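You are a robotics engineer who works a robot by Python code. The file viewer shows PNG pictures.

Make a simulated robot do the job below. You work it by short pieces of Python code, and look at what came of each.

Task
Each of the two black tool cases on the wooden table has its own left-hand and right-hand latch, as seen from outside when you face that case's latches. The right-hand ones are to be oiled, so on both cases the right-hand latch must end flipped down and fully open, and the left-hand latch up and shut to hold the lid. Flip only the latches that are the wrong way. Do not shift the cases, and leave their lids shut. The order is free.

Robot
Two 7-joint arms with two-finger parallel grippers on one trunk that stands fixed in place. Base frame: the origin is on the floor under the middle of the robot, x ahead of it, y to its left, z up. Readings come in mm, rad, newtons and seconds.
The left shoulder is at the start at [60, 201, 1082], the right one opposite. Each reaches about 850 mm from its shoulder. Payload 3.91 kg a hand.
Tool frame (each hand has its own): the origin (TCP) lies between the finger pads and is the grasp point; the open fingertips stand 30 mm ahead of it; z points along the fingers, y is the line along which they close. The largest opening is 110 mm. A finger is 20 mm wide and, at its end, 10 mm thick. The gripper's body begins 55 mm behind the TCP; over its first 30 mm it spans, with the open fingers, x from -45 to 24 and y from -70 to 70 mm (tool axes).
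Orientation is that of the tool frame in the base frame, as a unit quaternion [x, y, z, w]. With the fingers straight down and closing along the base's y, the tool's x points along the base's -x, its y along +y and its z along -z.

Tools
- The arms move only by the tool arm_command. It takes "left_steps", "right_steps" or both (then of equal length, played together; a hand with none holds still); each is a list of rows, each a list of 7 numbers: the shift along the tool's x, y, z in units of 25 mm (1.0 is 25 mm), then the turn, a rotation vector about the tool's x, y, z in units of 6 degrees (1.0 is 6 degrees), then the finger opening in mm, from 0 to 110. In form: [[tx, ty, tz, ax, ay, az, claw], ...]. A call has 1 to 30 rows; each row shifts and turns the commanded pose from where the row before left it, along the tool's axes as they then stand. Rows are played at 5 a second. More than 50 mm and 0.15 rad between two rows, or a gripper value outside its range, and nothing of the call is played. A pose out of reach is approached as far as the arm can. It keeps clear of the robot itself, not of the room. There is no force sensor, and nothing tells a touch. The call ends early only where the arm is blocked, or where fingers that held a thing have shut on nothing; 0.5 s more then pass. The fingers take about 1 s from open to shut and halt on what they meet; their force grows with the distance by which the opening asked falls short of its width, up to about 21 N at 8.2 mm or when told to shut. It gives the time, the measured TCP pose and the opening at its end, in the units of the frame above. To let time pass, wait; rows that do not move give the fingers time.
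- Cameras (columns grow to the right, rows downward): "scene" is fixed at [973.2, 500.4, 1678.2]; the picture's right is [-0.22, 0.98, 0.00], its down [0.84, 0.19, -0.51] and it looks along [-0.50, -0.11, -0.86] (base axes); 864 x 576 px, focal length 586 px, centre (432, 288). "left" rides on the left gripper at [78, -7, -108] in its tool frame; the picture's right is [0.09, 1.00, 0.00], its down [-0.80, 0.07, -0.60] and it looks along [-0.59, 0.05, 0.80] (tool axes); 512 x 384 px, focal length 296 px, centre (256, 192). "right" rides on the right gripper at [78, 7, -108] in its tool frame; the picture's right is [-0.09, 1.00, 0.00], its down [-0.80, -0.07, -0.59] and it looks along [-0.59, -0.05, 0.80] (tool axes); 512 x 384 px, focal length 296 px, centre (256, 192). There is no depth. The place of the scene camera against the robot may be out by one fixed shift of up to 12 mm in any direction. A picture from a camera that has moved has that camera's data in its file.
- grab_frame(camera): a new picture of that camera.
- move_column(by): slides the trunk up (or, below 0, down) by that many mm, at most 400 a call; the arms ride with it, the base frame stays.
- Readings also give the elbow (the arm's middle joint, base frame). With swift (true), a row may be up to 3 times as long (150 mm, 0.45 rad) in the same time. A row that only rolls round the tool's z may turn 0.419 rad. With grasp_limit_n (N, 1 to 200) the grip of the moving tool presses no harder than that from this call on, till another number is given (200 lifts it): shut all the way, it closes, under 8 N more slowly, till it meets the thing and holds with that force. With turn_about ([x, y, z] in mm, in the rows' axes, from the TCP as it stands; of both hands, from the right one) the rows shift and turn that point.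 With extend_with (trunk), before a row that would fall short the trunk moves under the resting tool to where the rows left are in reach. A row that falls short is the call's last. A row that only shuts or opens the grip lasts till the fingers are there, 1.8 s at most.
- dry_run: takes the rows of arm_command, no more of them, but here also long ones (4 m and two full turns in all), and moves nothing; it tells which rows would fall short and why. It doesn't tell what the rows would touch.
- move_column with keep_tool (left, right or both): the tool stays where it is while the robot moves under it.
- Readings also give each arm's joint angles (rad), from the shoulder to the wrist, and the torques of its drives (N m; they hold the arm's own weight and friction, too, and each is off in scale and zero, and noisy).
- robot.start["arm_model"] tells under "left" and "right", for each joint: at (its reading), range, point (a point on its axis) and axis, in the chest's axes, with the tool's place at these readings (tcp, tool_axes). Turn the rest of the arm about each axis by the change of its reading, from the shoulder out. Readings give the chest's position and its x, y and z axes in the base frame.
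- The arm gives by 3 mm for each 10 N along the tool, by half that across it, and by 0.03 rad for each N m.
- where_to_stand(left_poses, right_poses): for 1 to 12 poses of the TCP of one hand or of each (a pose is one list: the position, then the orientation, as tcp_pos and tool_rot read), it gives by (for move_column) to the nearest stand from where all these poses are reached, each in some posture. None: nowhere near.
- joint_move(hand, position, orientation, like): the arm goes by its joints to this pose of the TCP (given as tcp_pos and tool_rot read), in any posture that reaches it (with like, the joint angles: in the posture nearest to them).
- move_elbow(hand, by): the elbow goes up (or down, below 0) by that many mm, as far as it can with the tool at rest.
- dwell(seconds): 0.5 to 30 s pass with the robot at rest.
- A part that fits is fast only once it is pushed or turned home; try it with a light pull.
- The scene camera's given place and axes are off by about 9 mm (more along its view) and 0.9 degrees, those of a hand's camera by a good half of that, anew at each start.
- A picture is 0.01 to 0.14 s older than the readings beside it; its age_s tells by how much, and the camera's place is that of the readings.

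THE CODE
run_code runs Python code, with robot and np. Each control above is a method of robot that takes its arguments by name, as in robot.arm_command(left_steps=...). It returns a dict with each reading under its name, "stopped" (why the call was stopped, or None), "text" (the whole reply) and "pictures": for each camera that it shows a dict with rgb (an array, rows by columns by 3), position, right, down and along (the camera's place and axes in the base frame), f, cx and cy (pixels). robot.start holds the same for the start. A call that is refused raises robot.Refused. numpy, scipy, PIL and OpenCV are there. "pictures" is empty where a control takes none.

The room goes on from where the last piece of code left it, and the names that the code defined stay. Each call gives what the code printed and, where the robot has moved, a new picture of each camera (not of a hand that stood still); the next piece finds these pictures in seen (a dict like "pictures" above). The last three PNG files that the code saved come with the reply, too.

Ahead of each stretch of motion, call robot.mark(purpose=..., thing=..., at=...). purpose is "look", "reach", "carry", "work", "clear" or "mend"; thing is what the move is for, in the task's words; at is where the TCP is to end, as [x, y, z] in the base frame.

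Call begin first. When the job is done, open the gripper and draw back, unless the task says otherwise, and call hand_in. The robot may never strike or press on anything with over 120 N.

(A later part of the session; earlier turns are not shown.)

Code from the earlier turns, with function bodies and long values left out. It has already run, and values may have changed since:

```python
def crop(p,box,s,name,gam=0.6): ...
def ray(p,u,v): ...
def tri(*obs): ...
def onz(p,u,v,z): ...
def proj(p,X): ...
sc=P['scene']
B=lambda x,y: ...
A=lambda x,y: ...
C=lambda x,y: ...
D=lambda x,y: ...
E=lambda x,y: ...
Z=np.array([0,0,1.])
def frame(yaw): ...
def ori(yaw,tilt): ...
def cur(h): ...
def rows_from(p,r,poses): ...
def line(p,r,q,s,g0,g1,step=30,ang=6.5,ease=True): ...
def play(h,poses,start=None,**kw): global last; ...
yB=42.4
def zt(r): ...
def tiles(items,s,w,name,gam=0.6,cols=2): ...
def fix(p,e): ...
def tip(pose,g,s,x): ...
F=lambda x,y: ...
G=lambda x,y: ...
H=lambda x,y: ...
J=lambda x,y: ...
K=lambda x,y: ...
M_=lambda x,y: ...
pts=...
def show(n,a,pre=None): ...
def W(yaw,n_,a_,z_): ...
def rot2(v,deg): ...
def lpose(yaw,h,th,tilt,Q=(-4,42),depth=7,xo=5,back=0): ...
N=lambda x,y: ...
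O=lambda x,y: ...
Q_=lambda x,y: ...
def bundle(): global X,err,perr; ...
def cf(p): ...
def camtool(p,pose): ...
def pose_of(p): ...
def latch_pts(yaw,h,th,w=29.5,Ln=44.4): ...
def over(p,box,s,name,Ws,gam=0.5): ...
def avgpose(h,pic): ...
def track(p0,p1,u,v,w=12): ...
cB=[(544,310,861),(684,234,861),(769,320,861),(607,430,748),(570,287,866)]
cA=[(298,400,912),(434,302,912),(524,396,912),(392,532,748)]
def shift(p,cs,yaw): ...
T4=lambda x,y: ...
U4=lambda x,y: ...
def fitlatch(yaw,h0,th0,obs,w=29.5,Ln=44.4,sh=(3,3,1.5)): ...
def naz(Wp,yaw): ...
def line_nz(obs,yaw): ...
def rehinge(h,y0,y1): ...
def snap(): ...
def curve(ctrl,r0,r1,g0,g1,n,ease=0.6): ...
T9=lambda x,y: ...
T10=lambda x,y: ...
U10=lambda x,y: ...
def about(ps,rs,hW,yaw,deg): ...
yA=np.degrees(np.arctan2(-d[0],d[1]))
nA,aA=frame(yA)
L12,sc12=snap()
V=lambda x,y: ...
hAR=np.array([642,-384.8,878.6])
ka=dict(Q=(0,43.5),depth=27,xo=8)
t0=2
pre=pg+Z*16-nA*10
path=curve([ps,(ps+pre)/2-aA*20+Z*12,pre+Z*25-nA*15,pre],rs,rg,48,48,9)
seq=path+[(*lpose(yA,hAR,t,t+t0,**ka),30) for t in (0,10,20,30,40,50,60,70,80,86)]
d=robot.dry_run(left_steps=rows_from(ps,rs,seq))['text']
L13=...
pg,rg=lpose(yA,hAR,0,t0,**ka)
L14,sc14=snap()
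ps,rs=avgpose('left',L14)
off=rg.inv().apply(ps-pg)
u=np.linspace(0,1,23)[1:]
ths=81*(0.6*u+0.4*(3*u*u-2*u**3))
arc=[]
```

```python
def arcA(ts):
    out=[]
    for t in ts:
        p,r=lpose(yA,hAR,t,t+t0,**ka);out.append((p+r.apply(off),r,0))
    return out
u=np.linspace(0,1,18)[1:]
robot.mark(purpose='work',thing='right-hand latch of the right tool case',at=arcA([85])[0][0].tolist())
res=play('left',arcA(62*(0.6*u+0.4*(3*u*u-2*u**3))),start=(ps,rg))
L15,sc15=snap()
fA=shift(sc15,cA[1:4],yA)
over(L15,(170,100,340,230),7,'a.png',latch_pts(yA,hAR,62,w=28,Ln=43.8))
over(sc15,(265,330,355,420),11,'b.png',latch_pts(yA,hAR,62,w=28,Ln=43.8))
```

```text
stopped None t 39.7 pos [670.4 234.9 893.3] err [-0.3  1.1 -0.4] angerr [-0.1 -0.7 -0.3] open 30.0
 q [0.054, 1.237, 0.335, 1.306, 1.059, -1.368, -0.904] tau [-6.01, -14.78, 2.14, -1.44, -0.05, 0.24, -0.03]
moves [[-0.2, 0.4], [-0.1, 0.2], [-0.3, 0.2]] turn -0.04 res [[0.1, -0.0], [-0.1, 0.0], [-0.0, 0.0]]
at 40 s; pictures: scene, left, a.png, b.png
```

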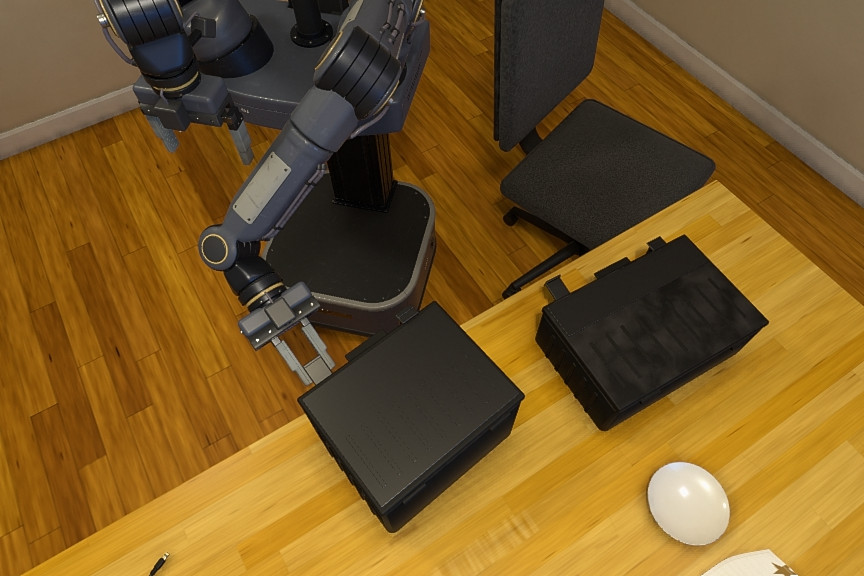

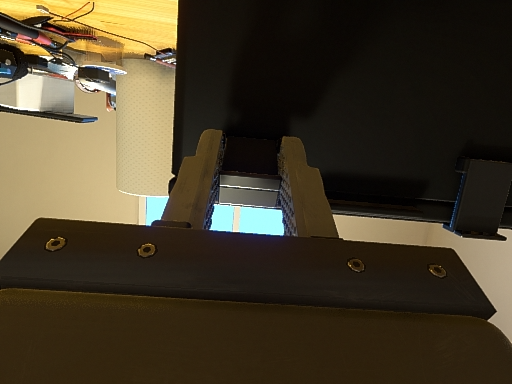

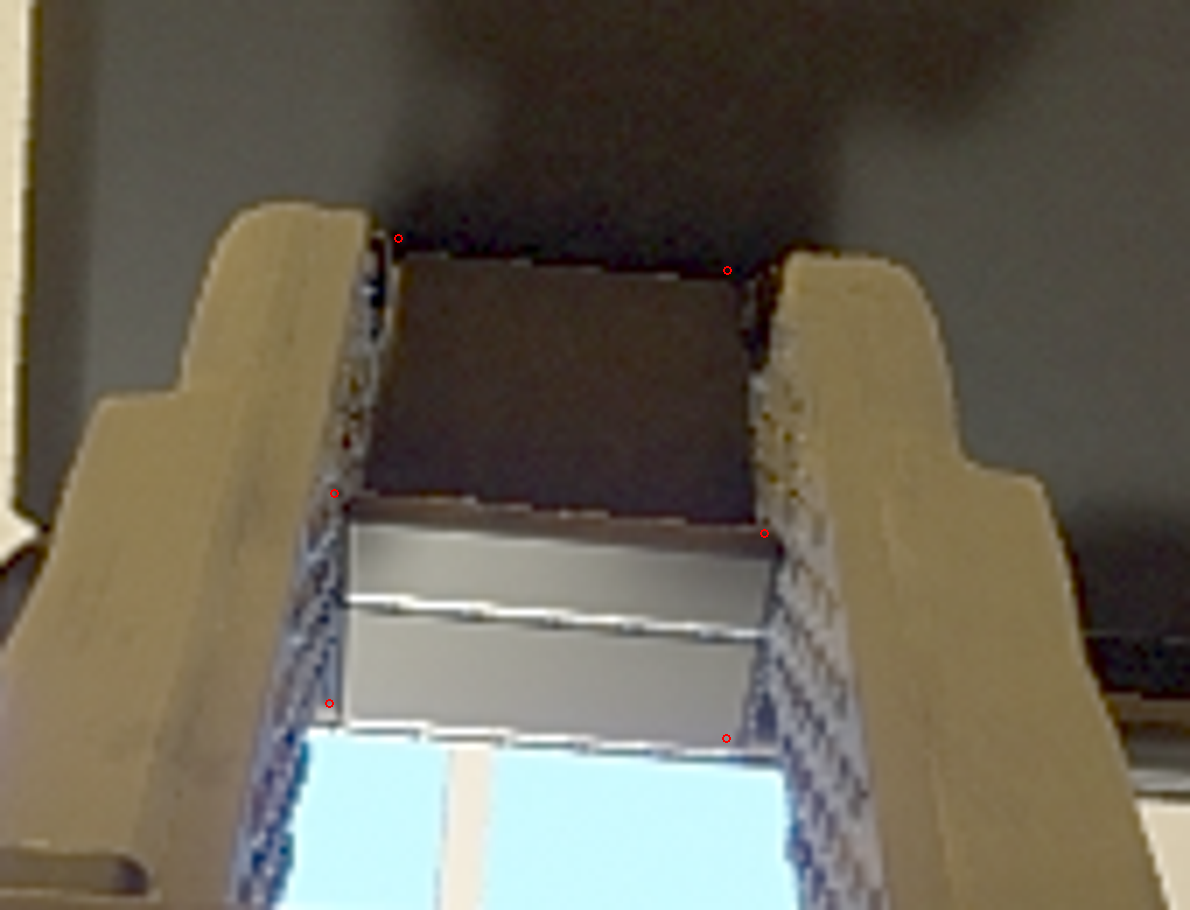

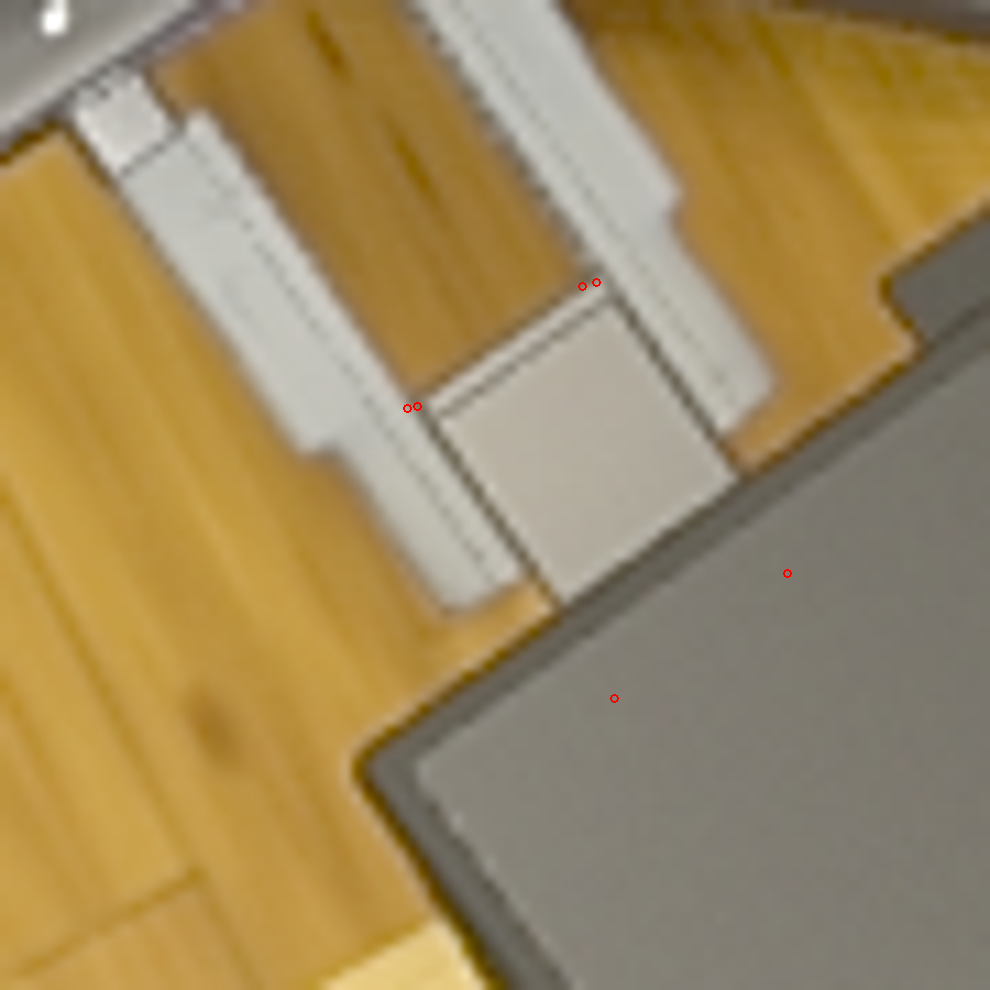

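```python
ps,rs=avgpose('left',L15)
hW=W(yA,642.5,-385.5,879.2)
path=[(*about(ps,rs,hW,yA,d),0) for d in (2,6,10,14,17.5,20.5,22.5,24)]
res=play('left',path,start=(ps,rs),grasp_limit_n=5)
L16,sc16=snap()
fA=shift(sc16,cA[1:4],yA)
over(L16,(170,100,340,230),7,'a.png',latch_pts(yA,[642.5,-385.5,879.6],80,w=28,Ln=43.8))
over(sc16,(265,330,355,420),11,'b.png',latch_pts(yA,[642.5,-385.5,879.6],80,w=28,Ln=43.8))
```

```text
stopped None t 41.6 pos [669.7 233.6 875. ] err [0.5 0.1 0.5] angerr [-0.2  0.2  0.1] open 30.1
 q [-0.033, 1.456, 0.129, 1.192, 0.836, -1.6, -0.681] tau [-5.93, -17.13, 1.45, -2.03, -0.47, -0.54, -0.13]
moves [[-0.3, 0.2], [-0.3, 0.1], [-0.3, 0.1]] turn -0.01 res [[0.0, -0.0], [0.0, 0.0], [-0.0, 0.0]]
at 42 s; pictures: scene, left, a.png, b.png
```

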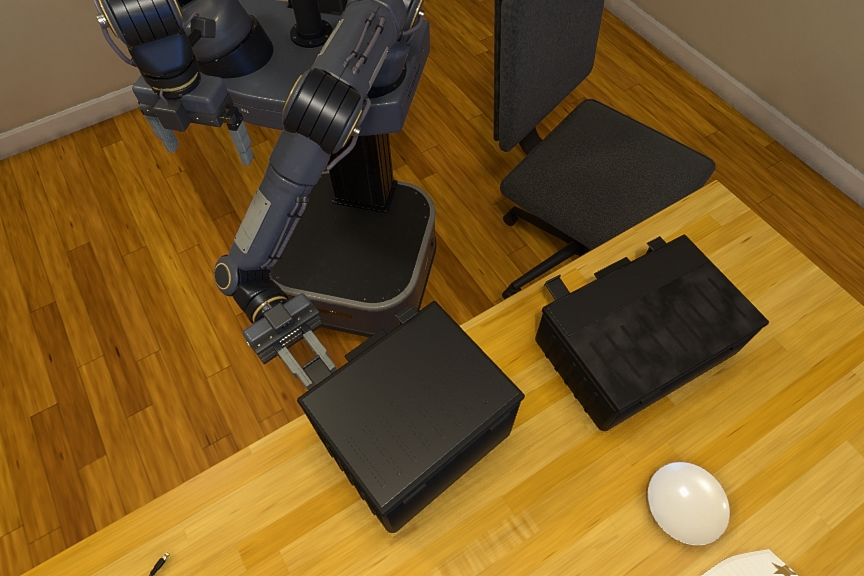

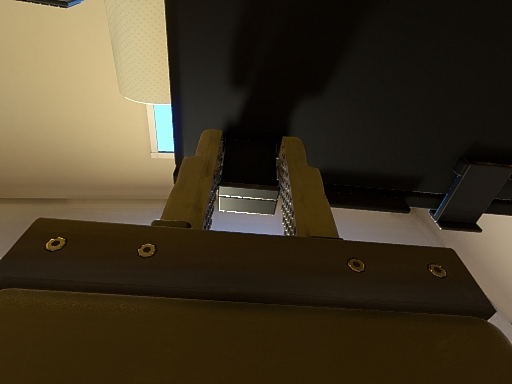

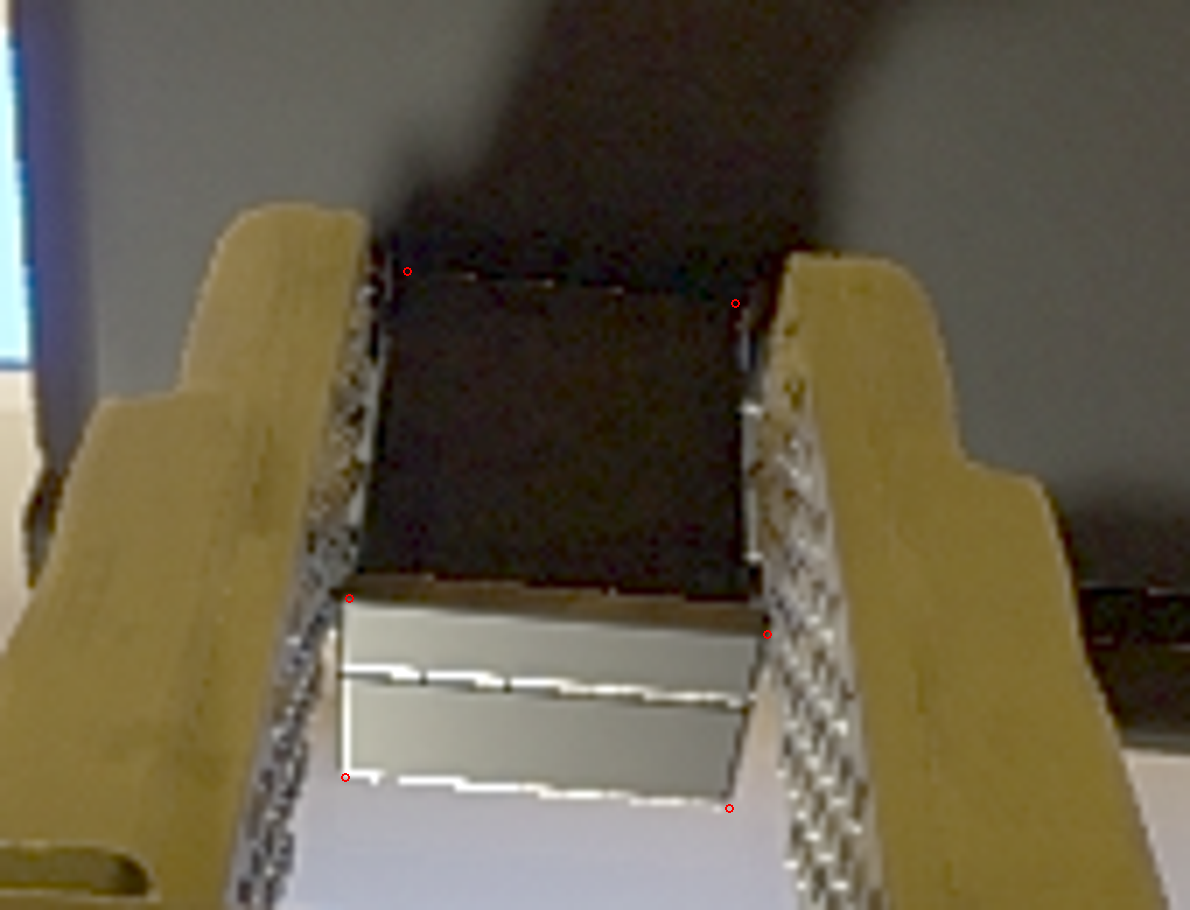

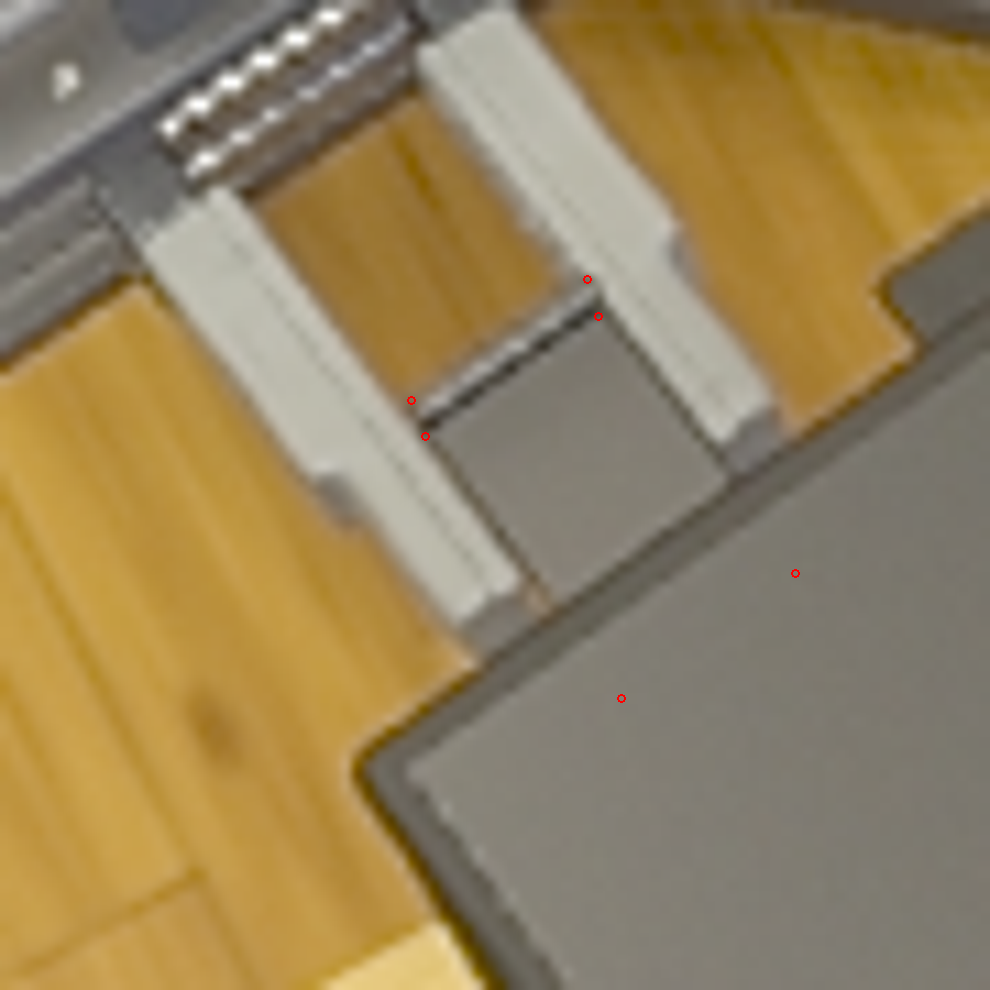

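```python
ps,rs=avgpose('left',L16)
pe=W(yA,510,-325,878)
path=[(ps,rs,50)]+curve([ps,ps-zt(rs)*55,ps-zt(rs)*75+aA*10,pe],rs,ori(yA-6,86),60,110,8)
d=robot.dry_run(left_steps=rows_from(ps,rs,path))['text'];print(d)
robot.mark(purpose='clear',thing='right-hand latch of the right tool case',at=pe.tolist())
if d.startswith('every'):
    res=play('left',path,start=(ps,rs))
    L17,sc17=snap()
    fA=shift(sc17,cA[1:4],yA);fB=shift(sc17,cB[1:4],yB)
    over(L17,(60,40,512,260),3,'a.png',latch_pts(yA,[642.5,-385.5,879.6],80,w=28,Ln=43.8)+latch_pts(yA,[642,-235.6,879],0,w=28,Ln=43.8),gam=0.45)
    crop(sc17,(285,280,455,420),6,'b.png');crop(sc17,(525,215,705,345),6,'c.png')
```

```text
every row is in reach
stopped None t 44.5 pos [569.3 203.2 877.8] err [-0.2 -0.3 -0.2] angerr [ 0.3 -0.1 -0. ] open 109.8
 q [-0.024, 1.34, 0.202, 1.679, 0.796, -1.815, -0.476] tau [-6.11, -15.69, 2.33, 0.31, -0.29, -1.22, -0.05]
moves [[-0.3, 0.2], [-0.3, 0.1], [-0.4, 0.1]] turn -0.03 res [[0.0, -0.0], [-0.0, 0.0], [-0.0, 0.0]]
moves [[1.6, -0.4], [1.8, -3.2], [-2.0, -2.9]] turn -0.76 res [[0.1, -0.1], [-0.1, 0.2], [-0.0, -0.1]]
at 45 s; pictures: scene, left, a.png, b.png, c.png
```

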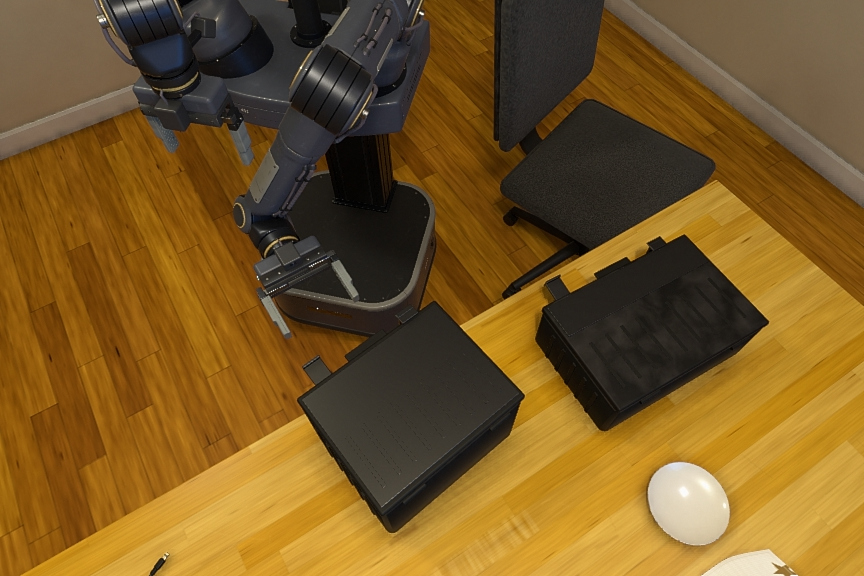

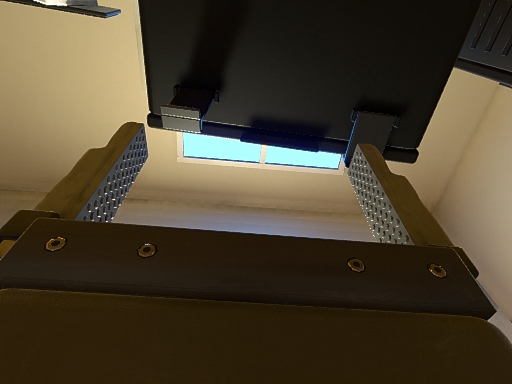

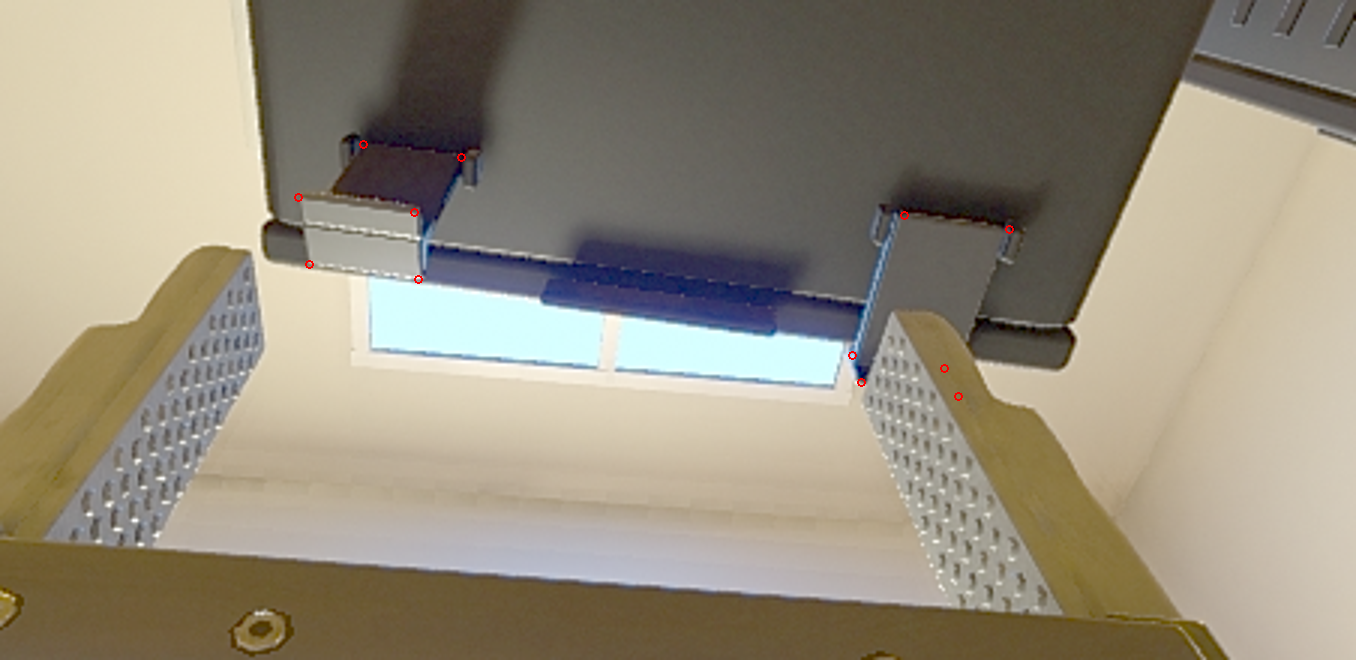

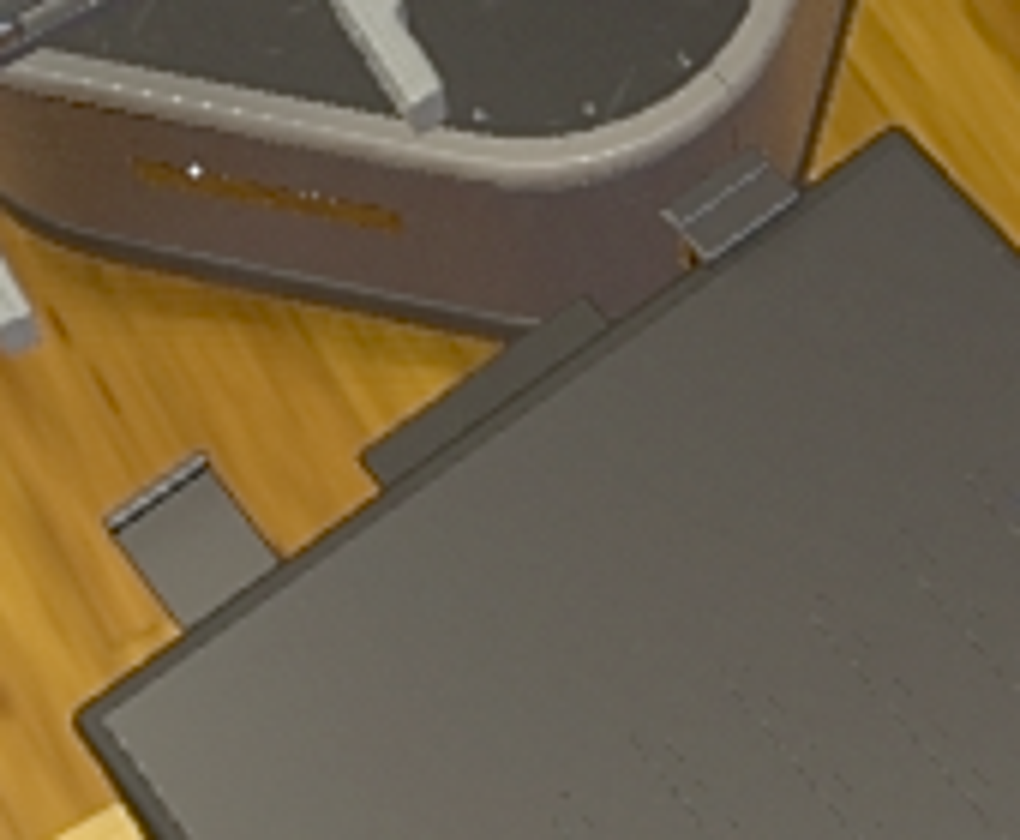

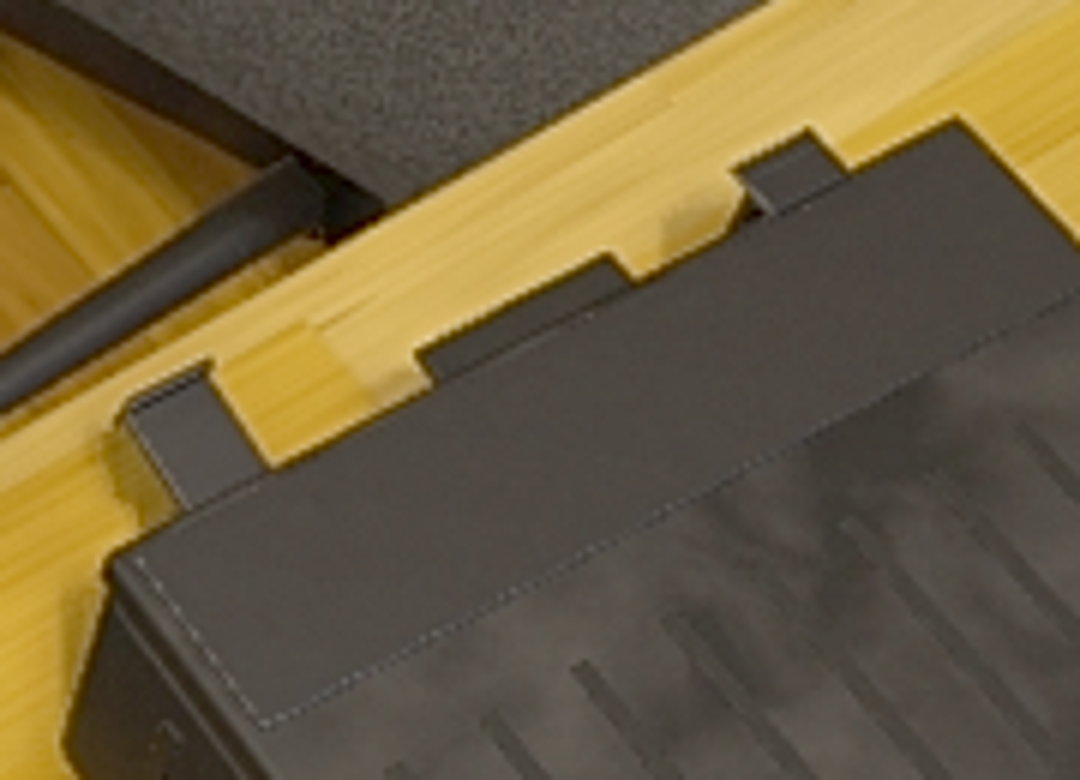

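Request:
hand_in()

```text
Handed in.
```

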